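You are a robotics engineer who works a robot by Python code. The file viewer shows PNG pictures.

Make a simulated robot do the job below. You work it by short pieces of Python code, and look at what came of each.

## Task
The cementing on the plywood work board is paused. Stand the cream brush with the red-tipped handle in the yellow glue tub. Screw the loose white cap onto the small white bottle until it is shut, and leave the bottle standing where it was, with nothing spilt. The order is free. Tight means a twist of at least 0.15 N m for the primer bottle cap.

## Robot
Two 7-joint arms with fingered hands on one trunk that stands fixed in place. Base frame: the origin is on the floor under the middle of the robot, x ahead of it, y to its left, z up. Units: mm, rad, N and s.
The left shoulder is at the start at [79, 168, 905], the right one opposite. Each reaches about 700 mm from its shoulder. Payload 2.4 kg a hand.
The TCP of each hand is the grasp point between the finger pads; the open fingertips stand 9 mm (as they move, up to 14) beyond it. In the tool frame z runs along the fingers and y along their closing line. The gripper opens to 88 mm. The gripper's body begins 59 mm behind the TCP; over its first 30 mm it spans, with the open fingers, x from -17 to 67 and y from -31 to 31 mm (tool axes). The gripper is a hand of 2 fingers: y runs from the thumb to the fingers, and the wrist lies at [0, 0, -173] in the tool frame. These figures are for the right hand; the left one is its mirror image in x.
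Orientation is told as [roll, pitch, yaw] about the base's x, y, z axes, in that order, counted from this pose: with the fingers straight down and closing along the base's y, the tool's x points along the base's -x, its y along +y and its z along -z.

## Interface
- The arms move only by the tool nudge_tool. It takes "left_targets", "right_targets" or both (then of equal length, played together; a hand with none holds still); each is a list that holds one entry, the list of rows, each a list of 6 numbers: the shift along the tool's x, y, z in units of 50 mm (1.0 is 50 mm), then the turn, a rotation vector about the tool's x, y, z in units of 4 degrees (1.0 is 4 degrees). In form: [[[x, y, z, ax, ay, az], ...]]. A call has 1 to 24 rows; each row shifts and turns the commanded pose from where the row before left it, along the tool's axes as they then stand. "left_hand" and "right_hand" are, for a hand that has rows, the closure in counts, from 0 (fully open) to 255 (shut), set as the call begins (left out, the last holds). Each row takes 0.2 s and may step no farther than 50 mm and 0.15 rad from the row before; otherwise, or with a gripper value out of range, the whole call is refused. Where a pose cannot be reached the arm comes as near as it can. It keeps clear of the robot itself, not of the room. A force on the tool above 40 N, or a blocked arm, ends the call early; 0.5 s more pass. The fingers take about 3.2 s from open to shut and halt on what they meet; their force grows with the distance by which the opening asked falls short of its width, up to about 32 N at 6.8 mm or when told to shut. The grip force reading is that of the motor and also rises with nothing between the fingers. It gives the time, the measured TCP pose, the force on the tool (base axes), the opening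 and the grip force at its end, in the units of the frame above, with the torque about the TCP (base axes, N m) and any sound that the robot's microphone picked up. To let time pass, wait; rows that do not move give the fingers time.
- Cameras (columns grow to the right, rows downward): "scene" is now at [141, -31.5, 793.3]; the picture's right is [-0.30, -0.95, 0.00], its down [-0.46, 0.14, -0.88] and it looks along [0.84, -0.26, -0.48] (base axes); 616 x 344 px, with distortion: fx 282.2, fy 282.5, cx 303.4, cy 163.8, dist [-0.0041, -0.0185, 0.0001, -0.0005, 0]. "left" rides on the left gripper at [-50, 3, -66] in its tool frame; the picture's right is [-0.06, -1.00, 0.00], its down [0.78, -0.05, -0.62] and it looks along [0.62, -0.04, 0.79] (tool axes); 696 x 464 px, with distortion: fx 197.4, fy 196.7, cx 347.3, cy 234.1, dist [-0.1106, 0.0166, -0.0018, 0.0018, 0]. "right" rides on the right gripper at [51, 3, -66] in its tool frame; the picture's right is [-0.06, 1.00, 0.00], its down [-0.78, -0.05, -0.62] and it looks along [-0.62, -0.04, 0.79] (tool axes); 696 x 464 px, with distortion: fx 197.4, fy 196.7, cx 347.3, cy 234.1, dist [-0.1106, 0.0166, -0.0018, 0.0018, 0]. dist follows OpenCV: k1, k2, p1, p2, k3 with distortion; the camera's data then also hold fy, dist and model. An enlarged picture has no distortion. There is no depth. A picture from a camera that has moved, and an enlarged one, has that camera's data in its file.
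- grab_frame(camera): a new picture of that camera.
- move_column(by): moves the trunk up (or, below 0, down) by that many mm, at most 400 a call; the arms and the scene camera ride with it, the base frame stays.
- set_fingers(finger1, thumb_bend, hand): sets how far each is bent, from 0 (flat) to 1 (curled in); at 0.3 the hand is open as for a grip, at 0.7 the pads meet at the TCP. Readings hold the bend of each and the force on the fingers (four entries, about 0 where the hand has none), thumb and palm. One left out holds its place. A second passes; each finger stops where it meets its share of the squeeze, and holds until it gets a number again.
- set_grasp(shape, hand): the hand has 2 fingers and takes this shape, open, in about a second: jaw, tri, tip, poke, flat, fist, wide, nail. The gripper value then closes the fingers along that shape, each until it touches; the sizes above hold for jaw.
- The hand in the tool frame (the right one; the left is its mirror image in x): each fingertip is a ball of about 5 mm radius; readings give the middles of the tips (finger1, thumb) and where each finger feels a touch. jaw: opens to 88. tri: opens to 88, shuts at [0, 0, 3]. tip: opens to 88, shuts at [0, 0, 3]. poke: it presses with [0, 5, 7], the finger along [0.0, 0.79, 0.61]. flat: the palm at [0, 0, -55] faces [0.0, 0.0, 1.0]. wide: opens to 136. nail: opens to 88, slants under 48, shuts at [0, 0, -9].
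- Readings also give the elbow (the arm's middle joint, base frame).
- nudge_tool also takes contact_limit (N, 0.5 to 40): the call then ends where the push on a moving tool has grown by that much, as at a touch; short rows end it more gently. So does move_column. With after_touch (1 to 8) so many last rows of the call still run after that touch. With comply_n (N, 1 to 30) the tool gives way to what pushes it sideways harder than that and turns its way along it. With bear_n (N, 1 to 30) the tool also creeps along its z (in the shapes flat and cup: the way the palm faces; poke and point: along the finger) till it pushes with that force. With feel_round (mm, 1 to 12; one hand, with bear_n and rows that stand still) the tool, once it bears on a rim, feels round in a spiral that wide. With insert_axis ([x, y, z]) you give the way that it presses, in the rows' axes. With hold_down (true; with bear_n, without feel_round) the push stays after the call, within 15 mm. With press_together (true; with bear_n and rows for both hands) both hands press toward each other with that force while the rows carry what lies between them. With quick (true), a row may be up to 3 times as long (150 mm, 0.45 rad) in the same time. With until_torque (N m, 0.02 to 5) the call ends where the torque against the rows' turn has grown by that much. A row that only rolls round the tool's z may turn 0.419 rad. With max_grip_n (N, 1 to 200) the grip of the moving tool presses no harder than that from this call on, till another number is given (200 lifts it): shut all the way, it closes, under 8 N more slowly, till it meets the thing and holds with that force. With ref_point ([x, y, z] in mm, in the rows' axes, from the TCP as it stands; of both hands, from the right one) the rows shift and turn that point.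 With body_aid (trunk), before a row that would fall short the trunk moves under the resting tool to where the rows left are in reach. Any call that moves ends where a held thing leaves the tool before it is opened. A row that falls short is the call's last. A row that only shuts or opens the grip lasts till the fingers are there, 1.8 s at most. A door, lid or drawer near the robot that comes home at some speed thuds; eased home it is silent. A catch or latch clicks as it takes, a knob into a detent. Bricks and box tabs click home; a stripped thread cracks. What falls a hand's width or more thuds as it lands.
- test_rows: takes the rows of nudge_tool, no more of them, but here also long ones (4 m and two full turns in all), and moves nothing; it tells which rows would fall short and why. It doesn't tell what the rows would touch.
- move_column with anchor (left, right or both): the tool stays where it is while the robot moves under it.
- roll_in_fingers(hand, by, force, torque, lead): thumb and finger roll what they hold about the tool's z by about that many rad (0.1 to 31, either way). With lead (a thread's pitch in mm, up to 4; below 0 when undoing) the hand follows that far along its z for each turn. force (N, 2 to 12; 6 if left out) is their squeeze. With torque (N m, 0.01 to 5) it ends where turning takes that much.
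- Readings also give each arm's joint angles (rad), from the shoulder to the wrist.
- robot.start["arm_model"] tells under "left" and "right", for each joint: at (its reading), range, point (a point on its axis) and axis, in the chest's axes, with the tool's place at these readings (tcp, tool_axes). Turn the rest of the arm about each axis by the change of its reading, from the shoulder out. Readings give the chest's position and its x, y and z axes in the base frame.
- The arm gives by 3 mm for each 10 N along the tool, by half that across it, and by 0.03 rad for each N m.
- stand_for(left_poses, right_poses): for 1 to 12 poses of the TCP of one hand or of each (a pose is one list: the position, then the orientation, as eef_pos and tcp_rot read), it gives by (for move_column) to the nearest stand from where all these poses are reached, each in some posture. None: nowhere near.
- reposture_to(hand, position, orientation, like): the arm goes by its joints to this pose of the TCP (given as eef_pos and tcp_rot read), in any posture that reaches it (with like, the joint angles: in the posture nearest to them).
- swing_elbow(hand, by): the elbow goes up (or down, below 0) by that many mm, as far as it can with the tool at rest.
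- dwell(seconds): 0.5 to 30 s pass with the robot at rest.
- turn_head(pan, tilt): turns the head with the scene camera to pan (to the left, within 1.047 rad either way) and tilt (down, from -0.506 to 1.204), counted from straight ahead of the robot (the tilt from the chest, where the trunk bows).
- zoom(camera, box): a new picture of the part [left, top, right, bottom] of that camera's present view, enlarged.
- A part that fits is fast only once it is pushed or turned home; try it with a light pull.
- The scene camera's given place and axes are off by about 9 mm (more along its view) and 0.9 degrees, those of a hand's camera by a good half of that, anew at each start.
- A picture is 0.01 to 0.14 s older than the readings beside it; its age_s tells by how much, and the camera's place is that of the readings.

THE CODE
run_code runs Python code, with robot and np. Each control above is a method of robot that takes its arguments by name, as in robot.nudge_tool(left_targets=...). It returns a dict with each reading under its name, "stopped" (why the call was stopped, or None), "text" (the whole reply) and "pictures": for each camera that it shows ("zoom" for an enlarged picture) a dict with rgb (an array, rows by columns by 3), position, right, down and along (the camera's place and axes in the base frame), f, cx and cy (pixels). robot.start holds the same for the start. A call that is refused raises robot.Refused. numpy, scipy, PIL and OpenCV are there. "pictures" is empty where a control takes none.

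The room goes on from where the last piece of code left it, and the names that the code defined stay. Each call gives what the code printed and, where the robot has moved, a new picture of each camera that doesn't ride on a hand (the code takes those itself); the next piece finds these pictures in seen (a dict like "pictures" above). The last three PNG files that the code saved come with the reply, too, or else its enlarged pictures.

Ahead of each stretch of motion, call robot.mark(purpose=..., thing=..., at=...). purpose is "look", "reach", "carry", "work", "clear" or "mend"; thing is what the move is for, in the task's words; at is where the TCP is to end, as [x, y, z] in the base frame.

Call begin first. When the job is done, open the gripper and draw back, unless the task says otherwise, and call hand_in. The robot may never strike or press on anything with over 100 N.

Request:
begin()

```text
The code runs in /workdir/runs/start0.
time: 0.0
left_eef_pos: [354.8, 49.6, 882.4]
left_tcp_rot: [0.003, 0.002, 0.0]
left_wrist_force: [-0.1, 0.9, -0.1]
left_ft_torque: [0.05, -0.04, -0.01]
left_finger_gap: 88.0
left_grasp_force: 0.0
left_shape: jaw
left_bend: [0.3, 0.3]
left_finger forces: [0.0, 0.0, 0.0, 0.0, 0.1, 0.0]
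left_fingertips: [[0.0, 49.2, 3.0], [-0.3, -49.8, 3.1]]
left_joint angles: [1.911, 0.487, -1.091, 1.979, -1.258, 2.009, 0.012]
left_elbow: [324.3, 271.6, 943.3]
right_eef_pos: [318.7, -290.2, 857.1]
right_tcp_rot: [-0.001, 0.002, 0.0]
right_wrist_force: [0.0, -0.1, -0.1]
right_ft_torque: [0.02, 0.01, -0.01]
right_finger_gap: 88.0
right_grasp_force: 0.0
right_shape: jaw
right_bend: [0.3, 0.3]
right_finger forces: [0.0, 0.0, 0.0, 0.0, 0.1, 0.0]
right_fingertips: [[0.5, 49.9, 4.2], [0.8, -48.8, 3.6]]
right_joint angles: [1.768, 1.421, -0.995, 2.161, 1.88, -2.011, -0.764]
right_elbow: [146.3, -430.2, 918.0]
trunk travel left (down, up): [-138.0, 711.0]
chest position: [63.2, -1.1, 910.2]
chest axes: [[0.9703, 0.0001, -0.2419], [0.0002, 1.0, 0.001], [0.2419, -0.0011, 0.9703]]
head pan, tilt: [-0.304, 0.494]
at 0 s; pictures: scene
```

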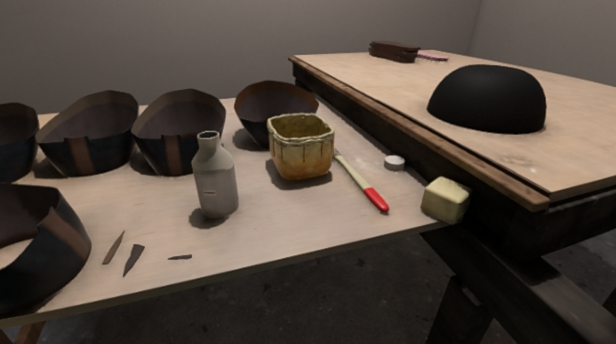

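```python
import json
from PIL import Image
s=robot.start
print({k:v for k,v in s.items() if k not in('pictures','text','arm_model')})
print(s['arm_model'])
for k,v in s['pictures'].items(): print(k,{a:b for a,b in v.items() if a!='rgb'})
def save(p,name,sc=1):
    im=Image.fromarray(np.asarray(p['rgb']).astype('uint8'))
    if sc!=1: im=im.resize((int(im.width*sc),int(im.height*sc)),Image.LANCZOS)
    im.save(name)
P={}
for c in ['scene','left','right']:
    r=robot.grab_frame(camera=c)
    p=r['pictures'][c]; P[c+'0']=p
    print(c,{a:b for a,b in p.items() if a!='rgb'})
    save(p,c+'0.png',2)
```

```text
{'stopped': None, 'time': 0.0, 'left_eef_pos': [354.8, 49.6, 882.4], 'left_tcp_rot': [0.003, 0.002, 0.0], 'left_wrist_force': [-0.1, 0.9, -0.1], 'left_ft_torque': [0.05, -0.04, -0.01], 'left_finger_gap': 88.0, 'left_grasp_force': 0.0, 'left_shape': 'jaw', 'left_bend': [0.3, 0.3], 'left_finger forces': [0.0, 0.0, 0.0, 0.0, 0.1, 0.0], 'left_fingertips': [[0.0, 49.2, 3.0], [-0.3, -49.8, 3.1]], 'left_joint angles': [1.911, 0.487, -1.091, 1.979, -1.258, 2.009, 0.012], 'left_elbow': [324.3, 271.6, 943.3], 'right_eef_pos': [318.7, -290.2, 857.1], 'right_tcp_rot': [-0.001, 0.002, 0.0], 'right_wrist_force': [0.0, -0.1, -0.1], 'right_ft_torque': [0.02, 0.01, -0.01], 'right_finger_gap': 88.0, 'right_grasp_force': 0.0, 'right_shape': 'jaw', 'right_bend': [0.3, 0.3], 'right_finger forces': [0.0, 0.0, 0.0, 0.0, 0.1, 0.0], 'right_fingertips': [[0.5, 49.9, 4.2], [0.8, -48.8, 3.6]], 'right_joint angles': [1.768, 1.421, -0.995, 2.161, 1.88, -2.011, -0.764], 'right_elbow': [146.3, -430.2, 918.0], 'trunk travel left (down, up)': [-138.0, 711.0], 'chest position': [63.2, -1.1, 910.2], 'chest axes': [[0.9703, 0.0001, -0.2419], [0.0002, 1.0, 0.001], [0.2419, -0.0011, 0.9703]], 'head pan,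 tilt': [-0.304, 0.494]}
{'left': {'at': [1.91183, 0.48747, -1.09083, 1.97885, -1.25908, 2.00957, 0.01169], 'range': [[-1.15192, 2.96706], [-0.40143, 2.56563], [-2.56563, 2.56563], [0.03491, 2.51327], [-2.86234, 2.86234], [-2.00713, 2.00713], [-3.00197, 3.00197]], 'point': [[16.4, 104.7, -0.3], [16.4, 168.8, -0.4], [83.9, 206.8, 23.8], [247.7, 273.9, 96.1], [262.1, 205.0, 142.7], [242.7, 51.4, 212.3], [256.1, 51.3, 159.0]], 'axis': [[-0.0003, -1.0, 0.001], [-0.3382, 0.001, 0.9411], [-0.8316, -0.4685, -0.2983], [0.5034, -0.4089, -0.7612], [0.1146, 0.9047, -0.4103], [0.9695, -0.0118, 0.2447], [-0.2447, 0.001, 0.9696]], 'slides': [False, False, False, False, False, False, False], 'tcp': [285.0, 51.2, 44.5], 'tool_axes': [[-0.9696, 0.0002, -0.2447], [0.0004, 1.0, -0.001], [0.2447, -0.001, -0.9696]]}, 'right': {'at': [1.76767, 1.42035, -0.99484, 2.16072, 1.87902, -2.00975, -0.76463], 'range': [[-1.15192, 2.96706], [-0.40143, 2.56563], [-2.56563, 2.56563], [0.03491, 2.51327], [-2.86234, 2.86234], [-2.00713, 2.00713], [-3.00197, 3.00197]], 'point': [[16.4, -102.8, -0.1], [16.3, -166.9, 0.0], [28.2, -247.1, 2.5], [75.3, -430.8, 27.5], [129.6, -399.1, 83.9], [215.1, -288.0, 179.6], [228.5, -288.1, 126.2]], 'axis': [[-0.0003, -1.0, 0.001], [0.1994, -0.001, -0.9799], [0.1465, -0.9887, 0.0309], [-0.695, -0.0807, 0.7145], [0.5035, 0.6548, 0.5637], [0.6999, -0.6916, 0.1782], [0.2445, -0.0024, -0.9696]], 'slides': [False, False, False, False, False, False, False], 'tcp': [257.4, -288.4, 11.7], 'tool_axes': [[-0.9697, -0.0008, -0.2445], [-0.0002, 1.0, -0.0025], [0.2445, -0.0024, -0.9696]]}}
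scene {'position': array([141. , -31.5, 793.3]), 'right': array([-2.997e-01, -9.540e-01,  2.000e-04]), 'down': array([-0.4555,  0.143 , -0.8787]), 'along': array([ 0.8382, -0.2635, -0.4774]), 'f': 282.2, 'cx': 303.4, 'cy': 163.8, 'fy': 282.5, 'dist': array([-0.0041, -0.0185,  0.0001, -0.0005,  0.    ]), 'model': 'radial', 'age_s': 0.037}
right {'position': array([ 269.1, -287.9,  922. ]), 'right': array([ 6.27e-02,  9.98e-01, -7.00e-04]), 'down': array([ 0.785 , -0.0489,  0.6176]), 'along': array([ 0.6163, -0.0393, -0.7866]), 'f': 197.4, 'cx': 347.3, 'cy': 234.1, 'fy': 196.7, 'dist': array([-0.1106,  0.0166, -0.0018,  0.0018,  0.    ]), 'model': 'radial', 'age_s': 0.04}
left {'position': array([405.2,  54.2, 947.7]), 'right': array([ 6.180e-02, -9.981e-01,  4.000e-04]), 'down': array([-0.7839, -0.0483,  0.6191]), 'along': array([-0.6178, -0.0385, -0.7853]), 'f': 197.4, 'cx': 347.3, 'cy': 234.1, 'fy': 196.7, 'dist': array([-0.1106,  0.0166, -0.0018,  0.0018,  0.    ]), 'model': 'radial', 'age_s': 0.03}
scene {'position': array([141. , -31.5, 793.3]), 'right': array([-2.997e-01, -9.540e-01,  2.000e-04]), 'down': array([-0.4555,  0.143 , -0.8787]), 'along': array([ 0.8382, -0.2635, -0.4774]), 'f': 282.2, 'cx': 303.4, 'cy': 163.8, 'fy': 282.5, 'dist': array([-0.0041, -0.0185,  0.0001, -0.0005,  0.    ]), 'model': 'radial', 'age_s': 0.037}
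left {'position': array([405.2,  54.2, 947.7]), 'right': array([ 6.180e-02, -9.981e-01,  4.000e-04]), 'down': array([-0.7839, -0.0483,  0.6191]), 'along': array([-0.6178, -0.0385, -0.7853]), 'f': 197.4, 'cx': 347.3, 'cy': 234.1, 'fy': 196.7, 'dist': array([-0.1106,  0.0166, -0.0018,  0.0018,  0.    ]), 'model': 'radial', 'age_s': 0.03}
right {'position': array([ 269.1, -287.9,  922. ]), 'right': array([ 6.27e-02,  9.98e-01, -7.00e-04]), 'down': array([ 0.785 , -0.0489,  0.6176]), 'along': array([ 0.6163, -0.0393, -0.7866]), 'f': 197.4, 'cx': 347.3, 'cy': 234.1, 'fy': 196.7, 'dist': array([-0.1106,  0.0166, -0.0018,  0.0018,  0.    ]), 'model': 'radial', 'age_s': 0.04}
at 0 s; pictures: scene0.png, left0.png, right0.png
```

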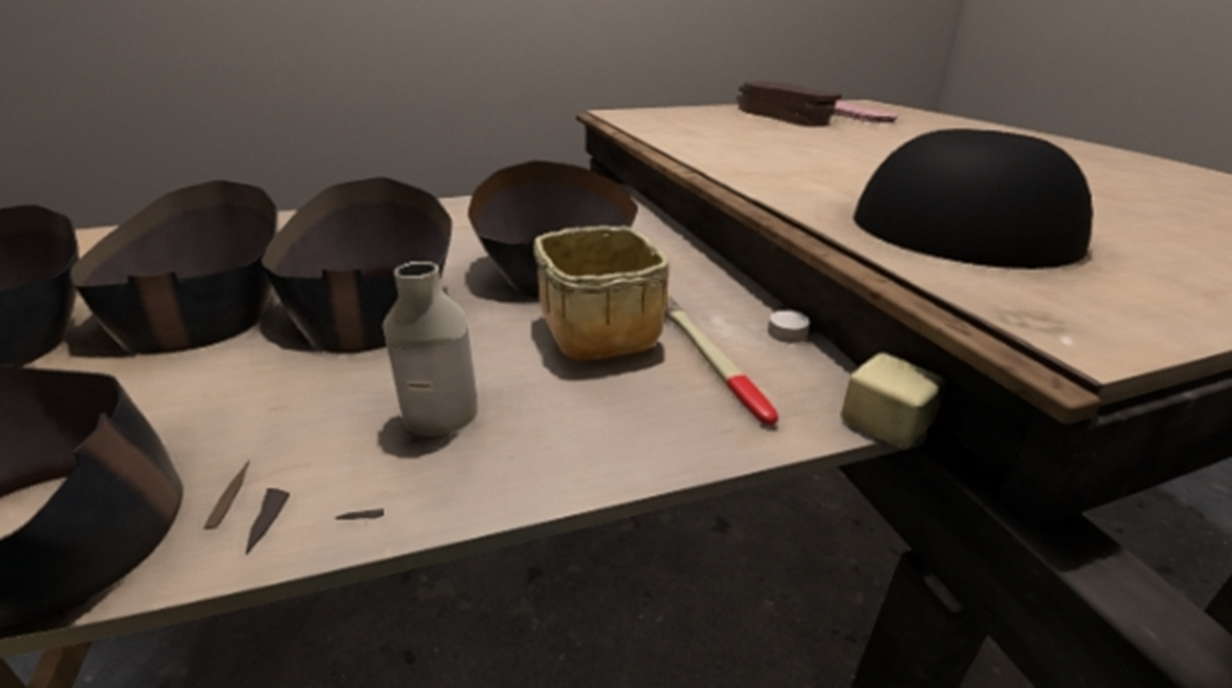

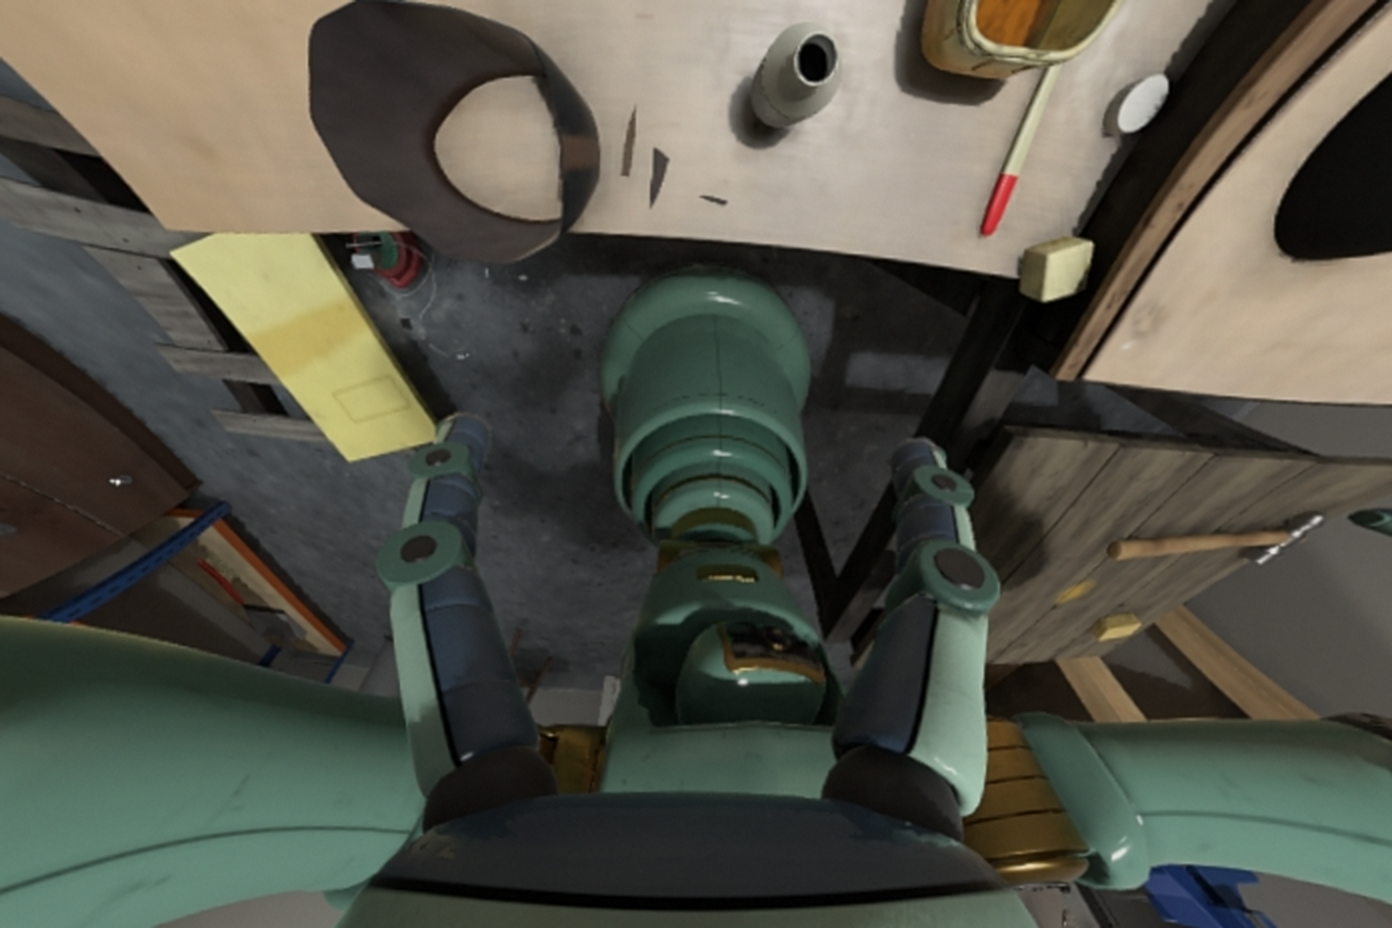

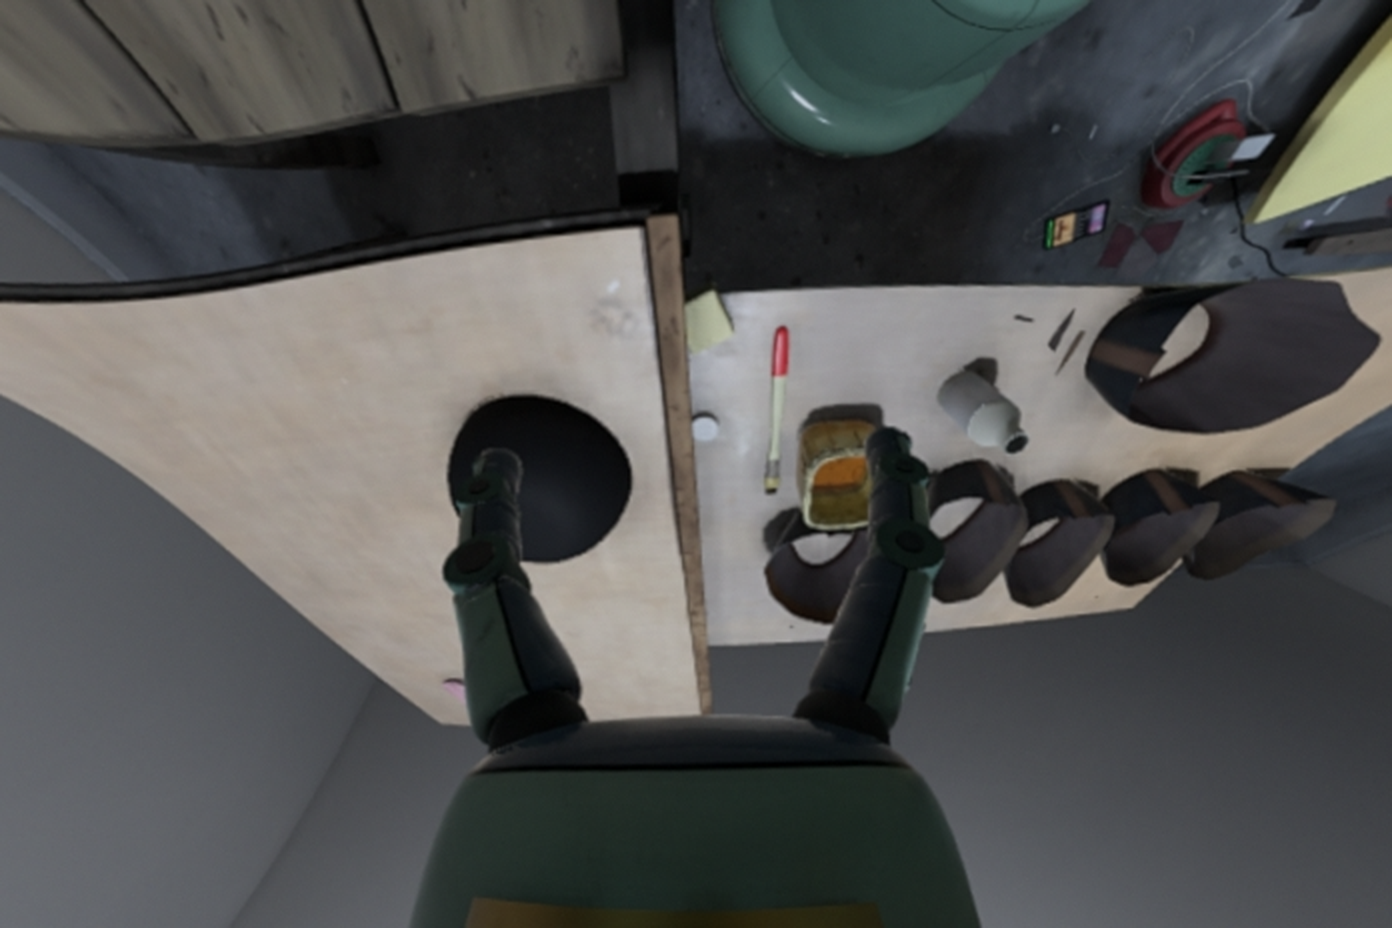

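```python
def zoom(cam,box,name):
    r=robot.zoom(camera=cam,box=box)
    p=r['pictures']['zoom']; P[name]=p
    save(p,name+'.png')
    print(name,p['rgb'].shape,{a:b for a,b in p.items() if a!='rgb'})
    return p
zoom('scene',[160,120,280,230],'s_bottle');
zoom('scene',[255,100,415,225],'s_tub');
zoom('scene',[360,135,480,235],'s_cap');
```

```text
s_bottle (346, 616, 3) {'position': array([141. , -31.5, 793.3]), 'right': array([-2.997e-01, -9.540e-01,  2.000e-04]), 'down': array([-0.4555,  0.143 , -0.8787]), 'along': array([ 0.8382, -0.2635, -0.4774]), 'f': 887.8, 'cx': 570.7, 'cy': 137.9, 'age_s': 0.037}
s_tub (346, 616, 3) {'position': array([141. , -31.5, 793.3]), 'right': array([-2.997e-01, -9.540e-01,  2.000e-04]), 'down': array([-0.4555,  0.143 , -0.8787]), 'along': array([ 0.8382, -0.2635, -0.4774]), 'f': 781.5, 'cx': 219.9, 'cy': 176.8, 'age_s': 0.037}
s_cap (346, 616, 3) {'position': array([141. , -31.5, 793.3]), 'right': array([-2.997e-01, -9.540e-01,  2.000e-04]), 'down': array([-0.4555,  0.143 , -0.8787]), 'along': array([ 0.8382, -0.2635, -0.4774]), 'f': 972.5, 'cx': -95.9, 'cy': 99.8, 'age_s': 0.037}
at 0 s; pictures: s_bottle.png, s_tub.png, s_cap.png
```

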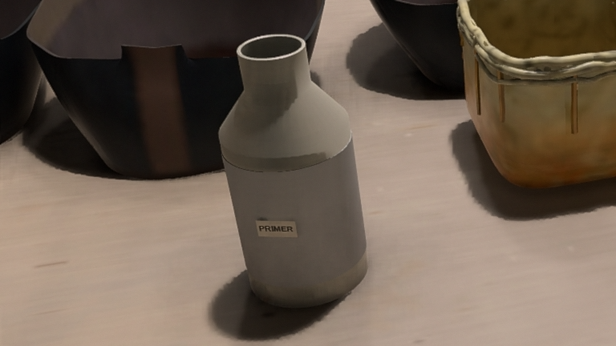

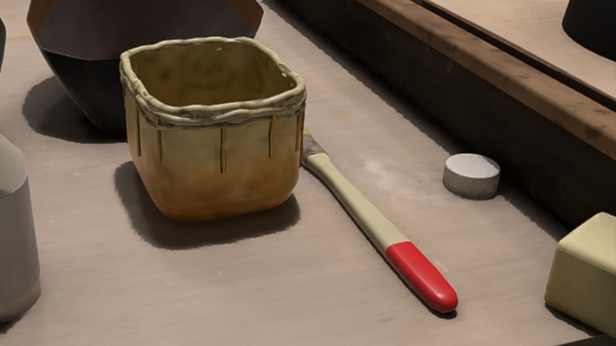

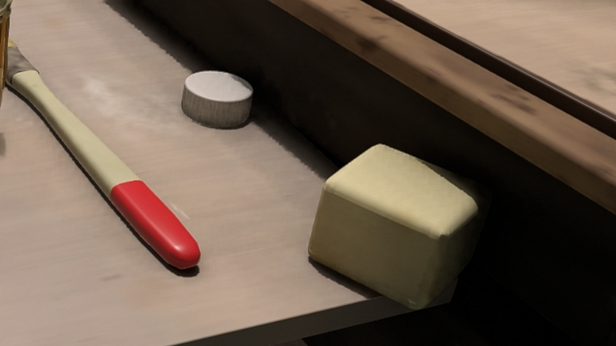

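```python
zoom('right',[330,135,460,275],'r_tub');
zoom('right',[440,150,550,240],'r_bottle');
zoom('left',[350,0,600,165],'l_all');
```

```text
r_tub (460, 696, 3) {'position': array([ 269.1, -287.9,  922. ]), 'right': array([ 6.27e-02,  9.98e-01, -7.00e-04]), 'down': array([ 0.785 , -0.0489,  0.6176]), 'along': array([ 0.6163, -0.0393, -0.7866]), 'f': 610.6, 'cx': 190.2, 'cy': 326.9, 'age_s': 0.04}
r_bottle (460, 696, 3) {'position': array([ 269.1, -287.9,  922. ]), 'right': array([ 6.27e-02,  9.98e-01, -7.00e-04]), 'down': array([ 0.785 , -0.0489,  0.6176]), 'along': array([ 0.6163, -0.0393, -0.7866]), 'f': 876.1, 'cx': -378.1, 'cy': 427.5, 'age_s': 0.04}
l_all (460, 696, 3) {'position': array([405.2,  54.2, 947.7]), 'right': array([ 6.180e-02, -9.981e-01,  4.000e-04]), 'down': array([-0.7839, -0.0483,  0.6191]), 'along': array([-0.6178, -0.0385, -0.7853]), 'f': 430.0, 'cx': 13.1, 'cy': 612.5, 'age_s': 0.03}
at 0 s; pictures: r_tub.png, r_bottle.png, l_all.png
```

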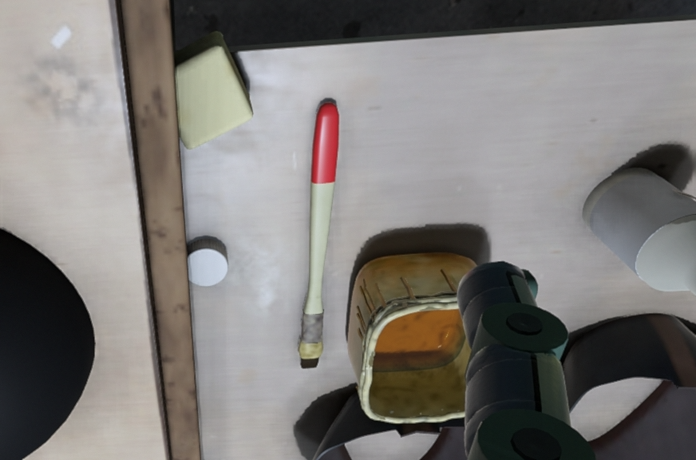

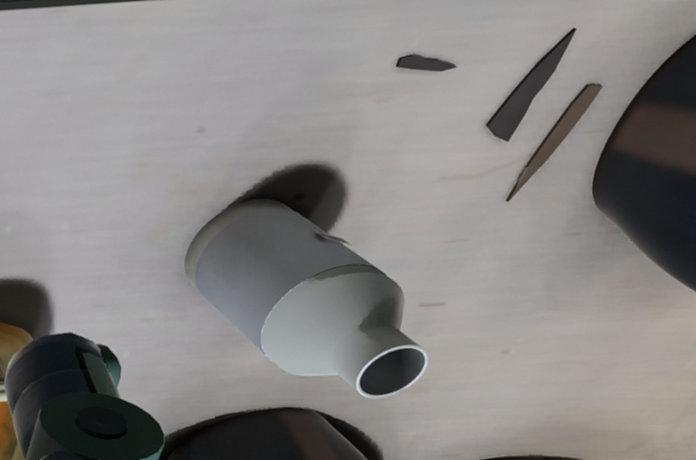

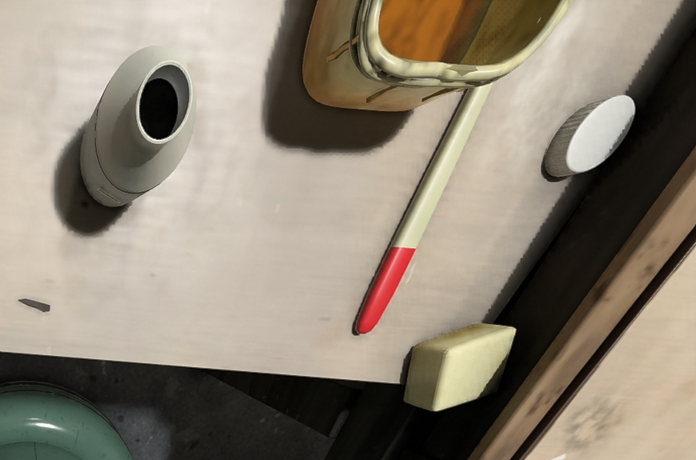

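```python
import cv2
def ray(p,u,v):
    if 'dist' in p and p.get('dist') is not None:
        K=np.array([[p['f'],0,p['cx']],[0,p.get('fy',p['f']),p['cy']],[0,0,1.]])
        x,y=cv2.undistortPointsIter(np.array([[[u,v]]],float),K,np.array(p['dist'],float),None,None,(3,100,1e-9))[0,0]
    else:
        x=(u-p['cx'])/p['f']; y=(v-p['cy'])/p['f']
    d=np.array(p['along'])+x*np.array(p['right'])+y*np.array(p['down'])
    return np.array(p['position'],float),d/np.linalg.norm(d)
def proj(p,X):
    X=np.atleast_2d(np.array(X,float))-p['position']
    z=X@p['along']; x=X@p['right']/z; y=X@p['down']/z
    if 'dist' in p and p.get('dist') is not None:
        k1,k2,p1,p2,k3=p['dist']; r2=x*x+y*y
        f=1+k1*r2+k2*r2**2+k3*r2**3
        x,y=x*f+2*p1*x*y+p2*(r2+2*x*x), y*f+p1*(r2+2*y*y)+2*p2*x*y
    return np.c_[x*p['f']+p['cx'],y*p.get('fy',p['f'])+p['cy']]
def tri(obs):
    A=np.zeros((3,3));b=np.zeros(3);R=[]
    for n,u,v in obs:
        o,d=ray(P[n],u,v);M=np.eye(3)-np.outer(d,d);A+=M;b+=M@o;R.append((o,M))
    X=np.linalg.solve(A,b)
    return X.round(1),[round(float(np.linalg.norm(M@(X-o))),1) for o,M in R]
def onz(n,u,v,z):
    o,d=ray(P[n],u,v); return (o+d*(z-o[2])/d[2]).round(1)
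F={
'mouth':[('s_bottle',271,46.5),('r_bottle',392,371),('l_all',164,102)],
'cap':[('s_cap',218,85.5),('r_tub',206.5,267),('l_all',601,134)],
'redtip':[('s_cap',188,262),('r_tub',329,103),('l_all',363,331)],
'redline':[('s_cap',126,182),('r_tub',323,183),('l_all',404,248)],
'scrap1':[('r_bottle',456,66),('l_all',18,300),('scene0',168,258.5)],
'scrap2':[('r_bottle',575,28),('left0',325.5,104),('scene0',123.5,276.5)],
'scrap3':[('r_bottle',507,201),('left0',317.5,52),('scene0',124,230.5)],
}
for k,o in F.items():
    print(k,tri(o),[tri([o[i],o[j]]) for i,j in((0,1),(0,2),(1,2))])
```

```text
mouth (array([470.1, -14.2, 658.7]), [5.7, 4.3, 5.4]) [(array([467.2, -18.9, 662.2]), [3.5, 3.5]), (array([468.6, -12.5, 663.4]), [4.6, 4.6]), (array([471.9, -11.2, 650.1]), [1.2, 1.2])]
cap (array([ 489.7, -292.4,  575.6]), [5.8, 1.4, 4.7]) [(array([ 484. , -292.2,  582.2]), [2.1, 2.1]), (array([ 491.2, -295.5,  573.2]), [5.1, 5.1]), (array([ 492.3, -290.9,  571.3]), [0.6, 0.6])]
redtip (array([ 388. , -215.7,  564.1]), [5.0, 2.0, 5.0]) [(array([ 386.7, -217.6,  568.6]), [2.3, 2.3]), (array([ 387. , -216.1,  563.5]), [4.9, 4.9]), (array([ 389.4, -213.7,  560. ]), [2.2, 2.2])]
redline (array([ 436.1, -215.7,  568.2]), [5.6, 1.7, 6.4]) [(array([ 434.1, -218.1,  573.6]), [1.4, 1.4]), (array([ 434.6, -214.6,  569. ]), [5.9, 5.9]), (array([ 438. , -213.9,  562.1]), [2.8, 2.8])]
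scrap1 (array([393.3,  45.1, 554.1]), [3.3, 5.4, 3.5]) [(array([392.8,  48.2, 547.3]), [3.2, 3.2]), (array([394.3,  42.1, 555.1]), [1.9, 1.9]), (array([391.3,  45.9, 559. ]), [3.8, 3.8])]
scrap2 (array([382.1,  86.6, 552.6]), [3.7, 5.0, 3.4]) [(array([381.4,  90. , 545.5]), [3.1, 3.1]), (array([383.2,  83.8, 553.2]), [2.4, 2.4]), (array([380.4,  87. , 557.9]), [3.3, 3.3])]
scrap3 (array([456. , 100.2, 553.8]), [4.5, 4.7, 4.1]) [(array([456.8, 104.4, 544.3]), [2.5, 2.5]), (array([456.2,  96.9, 555.3]), [3.4, 3.4]), (array([453.5, 100.5, 560.2]), [3.0, 3.0])]
at 0 s; pictures: none, as the robot has not moved
```

```python
zoom('scene',[490,170,590,230],'s_corner');
zoom('right',[290,80,400,180],'r_corner');
zoom('left',[490,110,590,210],'l_corner');
```

```text
s_corner (346, 616, 3) {'position': array([141. , -31.5, 793.3]), 'right': array([-2.997e-01, -9.540e-01,  2.000e-04]), 'down': array([-0.4555,  0.143 , -0.8787]), 'along': array([ 0.8382, -0.2635, -0.4774]), 'f': 1577.9, 'cx': -1043.8, 'cy': -34.8, 'age_s': 0.037}
r_corner (460, 696, 3) {'position': array([ 269.1, -287.9,  922. ]), 'right': array([ 6.27e-02,  9.98e-01, -7.00e-04]), 'down': array([ 0.785 , -0.0489,  0.6176]), 'along': array([ 0.6163, -0.0393, -0.7866]), 'f': 805.0, 'cx': 359.9, 'cy': 682.6, 'age_s': 0.04}
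l_corner (460, 696, 3) {'position': array([405.2,  54.2, 947.7]), 'right': array([ 6.180e-02, -9.981e-01,  4.000e-04]), 'down': array([-0.7839, -0.0483,  0.6191]), 'along': array([-0.6178, -0.0385, -0.7853]), 'f': 734.2, 'cx': -475.2, 'cy': 554.1, 'age_s': 0.03}
at 0 s; pictures: s_corner.png, r_corner.png, l_corner.png
```

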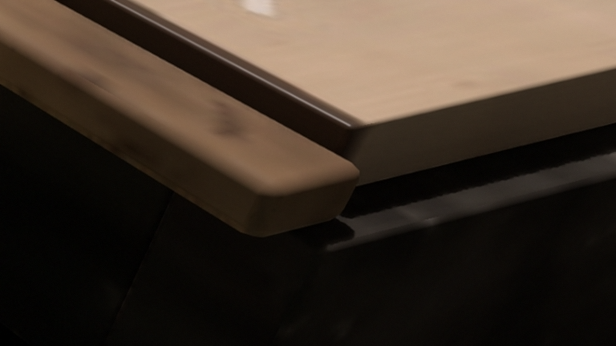

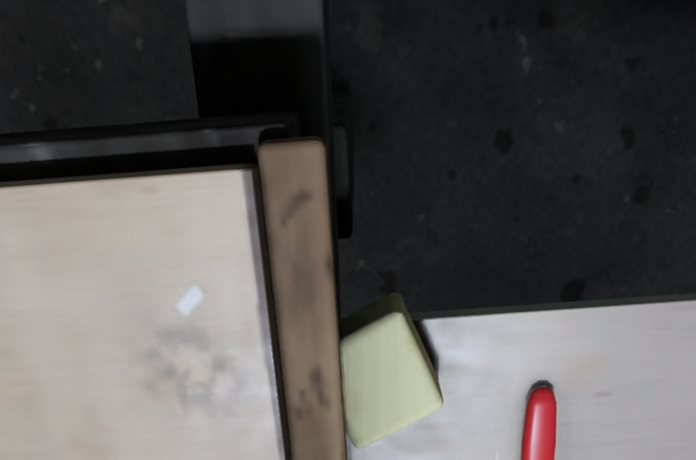

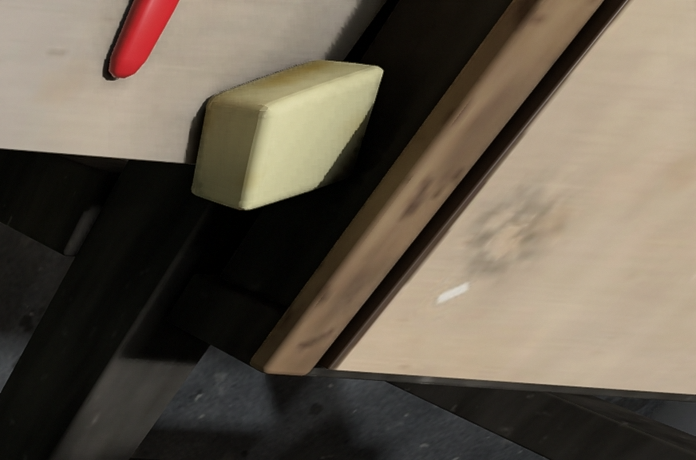

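```python
from scipy.optimize import least_squares
from scipy.spatial.transform import Rotation as Rot
R0=np.diag([-1.,1,-1])
def rotm(rpy): return Rot.from_euler('xyz',rpy).as_matrix()@R0
def rpy(R): return Rot.from_matrix(R@R0).as_euler('xyz')
CAMOF={}
def camof(n):
    if n in CAMOF: return CAMOF[n]
    return {'s':'scene','r':'right','l':'left'}[n[0]]
CAL={c:np.zeros(6) for c in('scene','left','right')}
def corr(n,cal=None):
    p=P[n]; c=(cal or CAL)[camof(n)]
    Rc=np.c_[p['right'],p['down'],p['along']]
    q={k:v for k,v in p.items()}
    q['position']=p['position']+Rc@c[:3]
    R2=Rc@Rot.from_rotvec(c[3:]).as_matrix()
    q['right'],q['down'],q['along']=R2.T
    return q
def tri(obs):
    A=np.zeros((3,3));b=np.zeros(3);R=[]
    for n,u,v in obs:
        o,d=ray(corr(n),u,v);M=np.eye(3)-np.outer(d,d);A+=M;b+=M@o;R.append((o,M))
    X=np.linalg.solve(A,b)
    return X.round(1),[round(float(np.linalg.norm(M@(X-o))),1) for o,M in R]
def onz(n,u,v,z):
    o,d=ray(corr(n),u,v); return (o+d*(z-o[2])/d[2]).round(1)
F.update({
'topcorner':[('s_corner',358,125),('r_corner',251,169),('l_corner',334,370)],
'stripcorner':[('s_corner',259,195),('r_corner',323,143),('l_corner',266,371)],
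'whitemark':[('s_corner',257,4),('r_corner',190,300),('l_corner',453,293)],
'blockA':[('s_cap',326,183),('r_corner',442,404),('l_corner',263,108)],
'blockB':[('s_cap',381,145),('r_corner',359,446),('l_corner',328,61)],
})
def bundle(F,extra=None,verbose=True):
    keys=list(F)
    x0=np.r_[np.concatenate([CAL[c] for c in('scene','left','right')]),np.concatenate([tri(F[k])[0] for k in keys])]
    def res(x):
        cal={'scene':x[:6],'left':x[6:12],'right':x[12:18]}
        r=[x[:3]/np.array([5,5,8]),x[3:6]/0.009,x[6:9]/3,x[9:12]/0.0055,x[12:15]/3,x[15:18]/0.0055]
        for i,k in enumerate(keys):
            X=x[18+3*i:21+3*i]
            for n,u,v in F[k]:
                sg=0.7 if 'dist' in P[n] else 1.5
                if k in('redtip','redline','stripcorner','blockA','blockB'): sg*=2.5
                r.append((proj(corr(n,cal),X)[0]-[u,v])/sg)
        return np.concatenate(r)
    so=least_squares(res,x0)
    x=so.x
    CAL.update({'scene':x[:6],'left':x[6:12],'right':x[12:18]})
    if verbose:
        print(so.cost,{k:v.round(4) for k,v in CAL.items()})
        for k in keys: print(k,tri(F[k]))
np.set_printoptions(suppress=True,precision=3,linewidth=160)
bundle(F)
zs=tri(F['stripcorner'])[0][2]
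print('strip edge',onz('r_corner',325,145,zs),onz('r_corner',345,440,zs),onz('r_tub',188,260,zs),onz('r_tub',201,455,zs))
zt=tri(F['topcorner'])[0][2]
print('top edge',onz('r_tub',140,260,zt),onz('r_tub',160,455,zt))
```

```text
61.61091060076476 {'scene': array([-7.444,  2.84 ,  9.818, -0.01 , -0.003, -0.005]), 'left': array([ 2.479, -3.088,  1.717,  0.004,  0.004, -0.005]), 'right': array([-0.14 ,  0.612, -5.644, -0.   ,  0.001,  0.004])}
mouth (array([471.5, -10.7, 655.9]), [0.2, 0.3, 0.2])
cap (array([ 496.2, -291. ,  567.7]), [0.8, 0.7, 1.4])
redtip (array([ 391.7, -212.4,  559. ]), [0.6, 0.7, 1.0])
redline (array([ 440.3, -212.5,  562.5]), [0.5, 0.5, 0.7])
scrap1 (array([393.4,  47. , 554.3]), [0.1, 0.1, 0.1])
scrap2 (array([381.9,  87.5, 553.6]), [0.2, 0.2, 0.2])
scrap3 (array([455.9, 102. , 553.1]), [0.3, 0.3, 0.3])
topcorner (array([ 292.7, -322.9,  631.3]), [0.3, 0.3, 0.4])
stripcorner (array([ 288.3, -299.7,  624.5]), [1.0, 0.3, 0.7])
whitemark (array([ 329.1, -349.1,  630.2]), [0.3, 0.1, 0.3])
blockA (array([ 385.5, -259.9,  588. ]), [0.6, 0.3, 0.6])
blockB (array([ 403.1, -294. ,  581.1]), [8.2, 2.4, 10.0])
strip edge [ 288.7 -299.4  624.5] [ 383.8 -300.5  624.5] [ 453.8 -300.6  624.5] [ 626.1 -302.5  624.5]
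top edge [ 447.7 -327.4  631.3] [ 615.9 -332.3  631.3]
at 0 s; pictures: none, as the robot has not moved
```

```python
del F['blockB']
bundle(F)
zs=tri(F['stripcorner'])[0][2]
print('strip edge',onz('r_corner',325,145,zs),onz('r_corner',345,440,zs),onz('r_tub',188,260,zs),onz('r_tub',201,455,zs))
zoom('scene',[350,135,450,190],'s_cap2');
zoom('right',[335,155,435,255],'r_brush');
zoom('scene',[255,105,355,190],'s_tub2');
```

```text
11.405499409269723 {'scene': array([-7.104,  3.471,  9.455, -0.006, -0.004, -0.004]), 'left': array([ 2.831, -3.671,  1.582,  0.001,  0.003, -0.005]), 'right': array([ 0.224,  0.561, -6.232, -0.001,  0.001,  0.004])}
mouth (array([471.1, -10.6, 656.9]), [0.2, 0.4, 0.2])
cap (array([ 495.7, -290.3,  569. ]), [0.3, 0.5, 0.7])
redtip (array([ 391.5, -211.9,  560. ]), [0.3, 0.6, 0.6])
redline (array([ 440. , -212. ,  563.6]), [0.8, 0.8, 1.2])
scrap1 (array([393. ,  46.9, 555.5]), [0.1, 0.2, 0.2])
scrap2 (array([381.6,  87.3, 554.7]), [0.2, 0.2, 0.4])
scrap3 (array([455.4, 101.6, 554.5]), [0.3, 0.3, 0.3])
topcorner (array([ 292.7, -322.5,  631.8]), [0.3, 0.2, 0.2])
stripcorner (array([ 288.3, -299.3,  625. ]), [0.8, 0.4, 0.6])
whitemark (array([ 329. , -348.6,  630.7]), [0.2, 0.2, 0.2])
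blockA (array([ 385.3, -259.4,  588.8]), [0.9, 0.3, 1.0])
strip edge [ 288.6 -299.   625. ] [ 383.8 -300.1  625. ] [ 453.8 -300.2  625. ] [ 626.5 -302.   625. ]
s_cap2 (346, 616, 3) {'position': array([141. , -31.5, 793.3]), 'right': array([-0.3  , -0.954,  0.   ]), 'down': array([-0.456,  0.143, -0.879]), 'along': array([ 0.838, -0.264, -0.477]), 'f': 1730.6, 'cx': -286.0, 'cy': 181.3, 'age_s': 0.037}
r_brush (460, 696, 3) {'position': array([ 269.1, -287.9,  922. ]), 'right': array([ 0.063,  0.998, -0.001]), 'down': array([ 0.785, -0.049,  0.618]), 'along': array([ 0.616, -0.039, -0.787]), 'f': 873.9, 'cx': 174.5, 'cy': 364.3, 'age_s': 0.04}
s_tub2 (346, 616, 3) {'position': array([141. , -31.5, 793.3]), 'right': array([-0.3  , -0.954,  0.   ]), 'down': array([-0.456,  0.143, -0.879]), 'along': array([ 0.838, -0.264, -0.477]), 'f': 1151.6, 'cx': 301.2, 'cy': 239.7, 'age_s': 0.037}
at 0 s; pictures: s_cap2.png, r_brush.png, s_tub2.png
```

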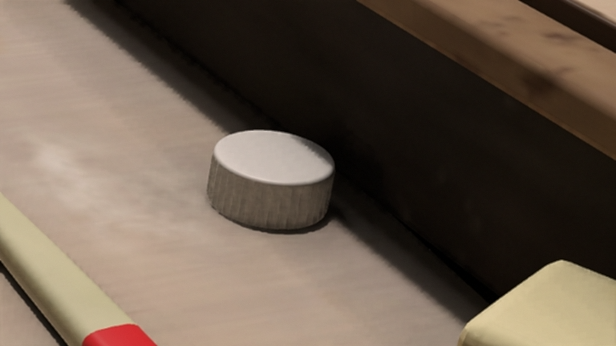

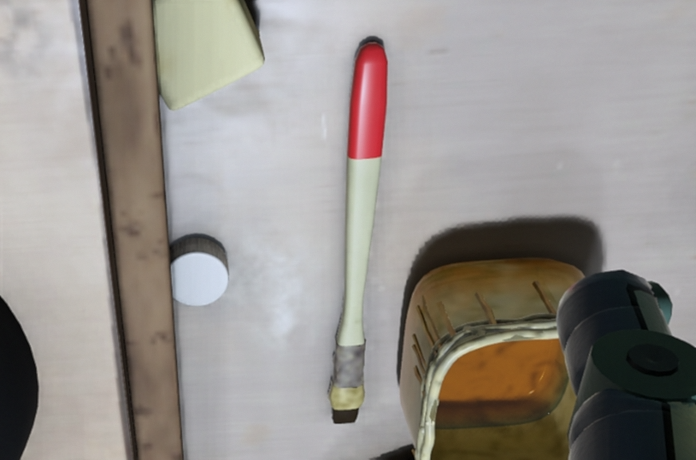

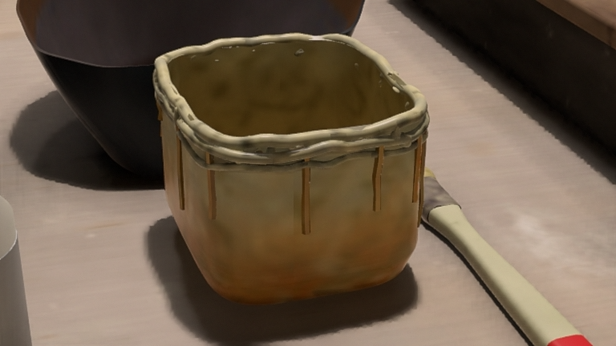

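```python
zb=554
print('cap top',[onz('s_cap2',u,v,569) for u,v in[(214,150),(334,167),(262,130),(285,185)]])
print('cap bottom',[onz('s_cap2',u,v,z) for z in(552,554) for u,v in[(208,195),(280,230)]])
print('cap top r',[onz('r_brush',u,v,569) for u,v in[(228,278),(198,252),(198,306)]])
print('mouth',[onz('s_bottle',u,v,657) for u,v in[(237,50),(305,43),(270,34),(272,59)]])
print('mouth r',[onz('r_bottle',u,v,657) for u,v in[(356,386),(427,357),(400,344),(380,398)]])
print('bottle base',[onz('s_bottle',u,v,zb) for u,v in[(250,285),(367,262),(305,307)]])
print('brush',[onz('r_brush',u,v,z) for u,v,z in[(372,41,560),(349,157,560),(382,158,560),(346,260,559),(369,260,559),(336,346,559),(364,346,559),(332,388,559),(364,388,559),(344,422,557)]])
for z in (625,630,635,640):
    print(z)
    print(' rim s',[onz('s_tub2',u,v,z)[:2] for u,v in[(160,62),(190,122),(235,141),(320,135),(400,120),(421,100),(385,62),(350,39),(280,36),(200,45)]])
    print(' rim r',[onz('r_tub',u,v,z)[:2] for u,v in[(450,304),(410,307),(380,321),(369,355),(365,400),(378,419),(420,419),(460,415)]])
    print(' rim l',[onz('l_all',u,v,z)[:2] for u,v in[(376,2),(373,40),(395,66),(440,72),(490,73),(530,52),(562,10)]])
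```

```text
cap top [array([ 502.8, -276.7,  569. ]), array([ 485.1, -301.8,  569. ]), array([ 509.4, -295.6,  569. ]), array([ 480.4, -283.9,  569. ])]
cap bottom [array([ 507.5, -280.4,  552. ]), array([ 485.1, -288.6,  552. ]), array([ 504.5, -278.2,  554. ]), array([ 482.2, -286.4,  554. ])]
cap top r [array([ 495.8, -275.5,  569. ]), array([ 480.3, -289.3,  569. ]), array([ 511.2, -290.8,  569. ])]
mouth [array([471.8,   1.3, 657. ]), array([471.4, -22.7, 657. ]), array([484.3, -10.4, 657. ]), array([459.6, -10.8, 657. ])]
mouth r [array([476.8, -21.3, 657. ]), array([465. ,  -0.9, 657. ]), array([458.4, -13.7, 657. ]), array([483.3,  -9.5, 657. ])]
bottle base [array([469. ,  13.7, 554. ]), array([470.8, -34.4, 554. ]), array([447.8,  -7.5, 554. ])]
brush [array([ 389.6, -212.5,  560. ]), array([ 440.8, -219. ,  560. ]), array([ 442.3, -204.1,  560. ]), array([ 495.7, -217.1,  559. ]), array([ 496.5, -205.9,  559. ]), array([ 548.5, -219.4,  559. ]), array([ 549.5, -204.7,  559. ]), array([ 577.3, -220.2,  559. ]), array([ 578.5, -202.7,  559. ]), array([ 604.8, -211.9,  557. ])]
625
 rim s [array([ 585.9, -102.3]), array([ 522.3, -100.7]), array([ 501.7, -111.9]), array([ 498.1, -141.3]), array([ 502.4, -172.7]), array([ 517.9, -187.1]), array([ 559.8, -188.8]), array([ 590.3, -184.5]), array([ 602.6, -157.3]), array([ 601.2, -122.1])]
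 rim r [array([ 496.1, -142.1]), array([ 496.7, -166.2]), array([ 506.5, -183.3]), array([ 534.4, -186.9]), array([ 576. , -184.9]), array([ 595.9, -173.5]), array([ 598. , -143.4]), array([ 595.8, -115.7])]
 rim l [array([ 513.6, -103.4]), array([ 503.4, -108.2]), array([ 496.8, -123.1]), array([ 496.5, -145.5]), array([ 497.8, -169.4]), array([ 505. , -183.3]), array([ 517.2, -188. ])]
630
 rim s [array([572.3, -99.9]), array([510.7, -98.4]), array([ 490.7, -109.2]), array([ 487.2, -137.8]), array([ 491.5, -168.2]), array([ 506.4, -182.1]), array([ 547. , -183.7]), array([ 576.6, -179.6]), array([ 588.5, -153.2]), array([ 587.1, -119.2])]
 rim r [array([ 492.3, -144.5]), array([ 492.9, -168.2]), array([ 502.5, -185. ]), array([ 529.9, -188.6]), array([ 570.9, -186.6]), array([ 590.5, -175.4]), array([ 592.5, -145.8]), array([ 590.3, -118.5])]
 rim l [array([ 512., -101.]), array([ 501.9, -105.7]), array([ 495.4, -120.3]), array([ 495.1, -142.4]), array([ 496.4, -165.9]), array([ 503.5, -179.6]), array([ 515.5, -184.3])]
635
 rim s [array([558.7, -97.6]), array([499.1, -96.1]), array([ 479.7, -106.6]), array([ 476.4, -134.2]), array([ 480.5, -163.6]), array([ 495. , -177.2]), array([ 534.3, -178.7]), array([ 562.9, -174.7]), array([ 574.4, -149.1]), array([ 573.1, -116.2])]
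 rim r [array([ 488.4, -146.9]), array([ 489.1, -170.2]), array([ 498.5, -186.7]), array([ 525.5, -190.2]), array([ 565.7, -188.3]), array([ 585. , -177.2]), array([ 587. , -148.2]), array([ 584.8, -121.4])]
 rim l [array([510.3, -98.6]), array([ 500.4, -103.2]), array([ 494. , -117.6]), array([ 493.7, -139.3]), array([ 495. , -162.5]), array([ 502. , -175.9]), array([ 513.8, -180.5])]
640
 rim s [array([545.2, -95.2]), array([487.5, -93.8]), array([ 468.8, -103.9]), array([ 465.5, -130.6]), array([ 469.5, -159.1]), array([ 483.5, -172.2]), array([ 521.5, -173.6]), array([ 549.2, -169.8]), array([ 560.3, -145.1]), array([ 559. , -113.2])]
 rim r [array([ 484.6, -149.3]), array([ 485.3, -172.3]), array([ 494.5, -188.5]), array([ 521.1, -191.9]), array([ 560.6, -190. ]), array([ 579.5, -179.1]), array([ 581.5, -150.6]), array([ 579.4, -124.2])]
 rim l [array([508.6, -96.1]), array([ 498.9, -100.7]), array([ 492.6, -114.8]), array([ 492.3, -136.2]), array([ 493.5, -159. ]), array([ 500.4, -172.2]), array([ 512.1, -176.8])]
at 0 s; pictures: none, as the robot has not moved
```

```python
from scipy.spatial.transform import Slerp
from scipy.interpolate import CubicSpline
LAST=dict(robot.start)
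def upd(r):
    LAST.update({k:v for k,v in r.items() if k!='pictures'}); return r
def pose(h): return np.array(LAST[h+'_eef_pos'],float),rotm(LAST[h+'_tcp_rot'])
def Rz(d): return Rot.from_euler('z',d,degrees=True).as_matrix()
def Ry(d): return Rot.from_euler('y',d,degrees=True).as_matrix()
def Rx(d): return Rot.from_euler('x',d,degrees=True).as_matrix()
def torows(p,R,poses):
    rows=[]
    for q,S in poses:
        rows.append(list(map(float,np.r_[R.T@(q-p)/50, np.degrees(Rot.from_matrix(R.T@S).as_rotvec())/4])))
        p,R=q,S
    return rows
def ease(n,a=0.2):
    t=(np.arange(n)+.5)/n; v=np.minimum(1,np.minimum(t,1-t)/a); s=np.cumsum(v); return s/s[-1]
def bez(pts,s):
    pts=np.array(pts,float); t=np.linspace(0,1,400)[:,None]
    Q=[np.repeat(p[None],400,0) for p in pts]
    while len(Q)>1: Q=[a*(1-t)+b*t for a,b in zip(Q,Q[1:])]
    C=Q[0]; L=np.r_[0,np.cumsum(np.linalg.norm(np.diff(C,axis=0),axis=1))]
    return np.c_[[np.interp(np.array(s)*L[-1],L,C[:,i]) for i in range(3)]].T
def slerp(A,B,s): return Slerp([0,1],Rot.from_matrix([A,B]))(np.clip(s,0,1)).as_matrix()
def chk(rows):
    a=np.array(rows); print(len(rows),'rows; max step',(np.linalg.norm(a[:,:3],axis=1)*50).max().round(1),'mm',np.radians(np.linalg.norm(a[:,3:],axis=1)*4).max().round(3),'rad')
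def show(r,h):
    print('stopped:',r['stopped'],'t',r['time'])
    for k in r:
        if k.startswith(h+'_'): print(' ',k,r[k])
    for k in r:
        if not k.startswith(('left_','right_')) and k not in('text','pictures','stopped','time'): print(' ',k,r[k])
LEAN=16
Rcap=Rx(-LEAN)@Rz(-90)@R0
print(Rcap)
cap=np.array([495.5,-290,566.])
Rbot=Rz(-28)@Ry(-84)@R0
print(Rbot)
bot=np.array([471,-10.6,596.])
def pl(p,R): return list(map(float,np.r_[p,rpy(R)]))
print(robot.stand_for(right_poses=[pl(cap,Rcap)]+[pl([471,-11,655],Rz(a)@Rcap) for a in(0,90,180,270)],left_poses=[pl(bot,Rbot),pl(bot-60*Rbot[:,2],Rbot)])['text'])
# left path
p,R=pose('left'); s=ease(16)
pre=bot-55*Rbot[:,2]
posesL=list(zip(bez([p,[370,50,700],pre-40*Rbot[:,2],pre],s),slerp(R,Rbot,s)))
rowsL=torows(p,R,posesL+[(bot,Rbot)]); chk(rowsL)
print(robot.test_rows(left_targets=[rowsL])['text'])
p,R=pose('right'); s=ease(16)
preR=cap-60*Rcap[:,2]
posesR=list(zip(bez([p,preR-130*Rcap[:,2],preR],s),slerp(R,Rcap,s*1.1)))
rowsR=torows(p,R,posesR+[(cap,Rcap)]); chk(rowsR)
print(robot.test_rows(right_targets=[rowsR])['text'])
# shoe upper at the left
print([onz('right0',u/2,v/2,554) for u,v in[(1088,370),(1100,330),(1140,297),(1110,405)]],[onz('left0',u/2,v/2,554) for u,v in[(599,150),(590,195),(565,235)]],[onz('left0',u/2,v/2,620) for u,v in[(555,240),(500,263),(440,252)]])
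```

```text
[[-0.     1.     0.   ]
 [ 0.961  0.    -0.276]
 [-0.276 -0.    -0.961]]
[[-0.092  0.469  0.878]
 [ 0.049  0.883 -0.467]
 [-0.995  0.    -0.105]]
by: 0.0
17 rows; max step 55.0 mm 0.12 rad
left hand would fall short: row 7, 8, 9, 10, 11, 12, 13, 14, 15, 16, 17 (row 7: joint 4 at its end (1 is at the shoulder); short by 6.0 mm and 0.035 rad; another posture of the arm reaches the last pose; with body_aid the robot looks for a place from which the rows are in reach)
left fingertips at the last pose, as now bent (base frame): [[496.0, 31.0, 596.0], [449.0, -56.0, 597.0]]
17 rows; max step 60.0 mm 0.137 rad
every row is in reach
right fingertips at the last pose, as now bent (base frame): [[545.0, -290.0, 563.0], [447.0, -290.0, 564.0]]
[array([450.1, 140.4, 554. ]), array([404.1, 129.9, 554. ]), array([370. , 157.6, 554. ]), array([497.2, 198.3, 554. ])] [array([422.9, 130.6, 554. ]), array([389.5, 139.6, 554. ]), array([357.1, 164. , 554. ])] [array([361.9, 152.9, 620. ]), array([344.5, 198.5, 620. ]), array([352.4, 246.1, 620. ])]
at 0 s; pictures: scene
```

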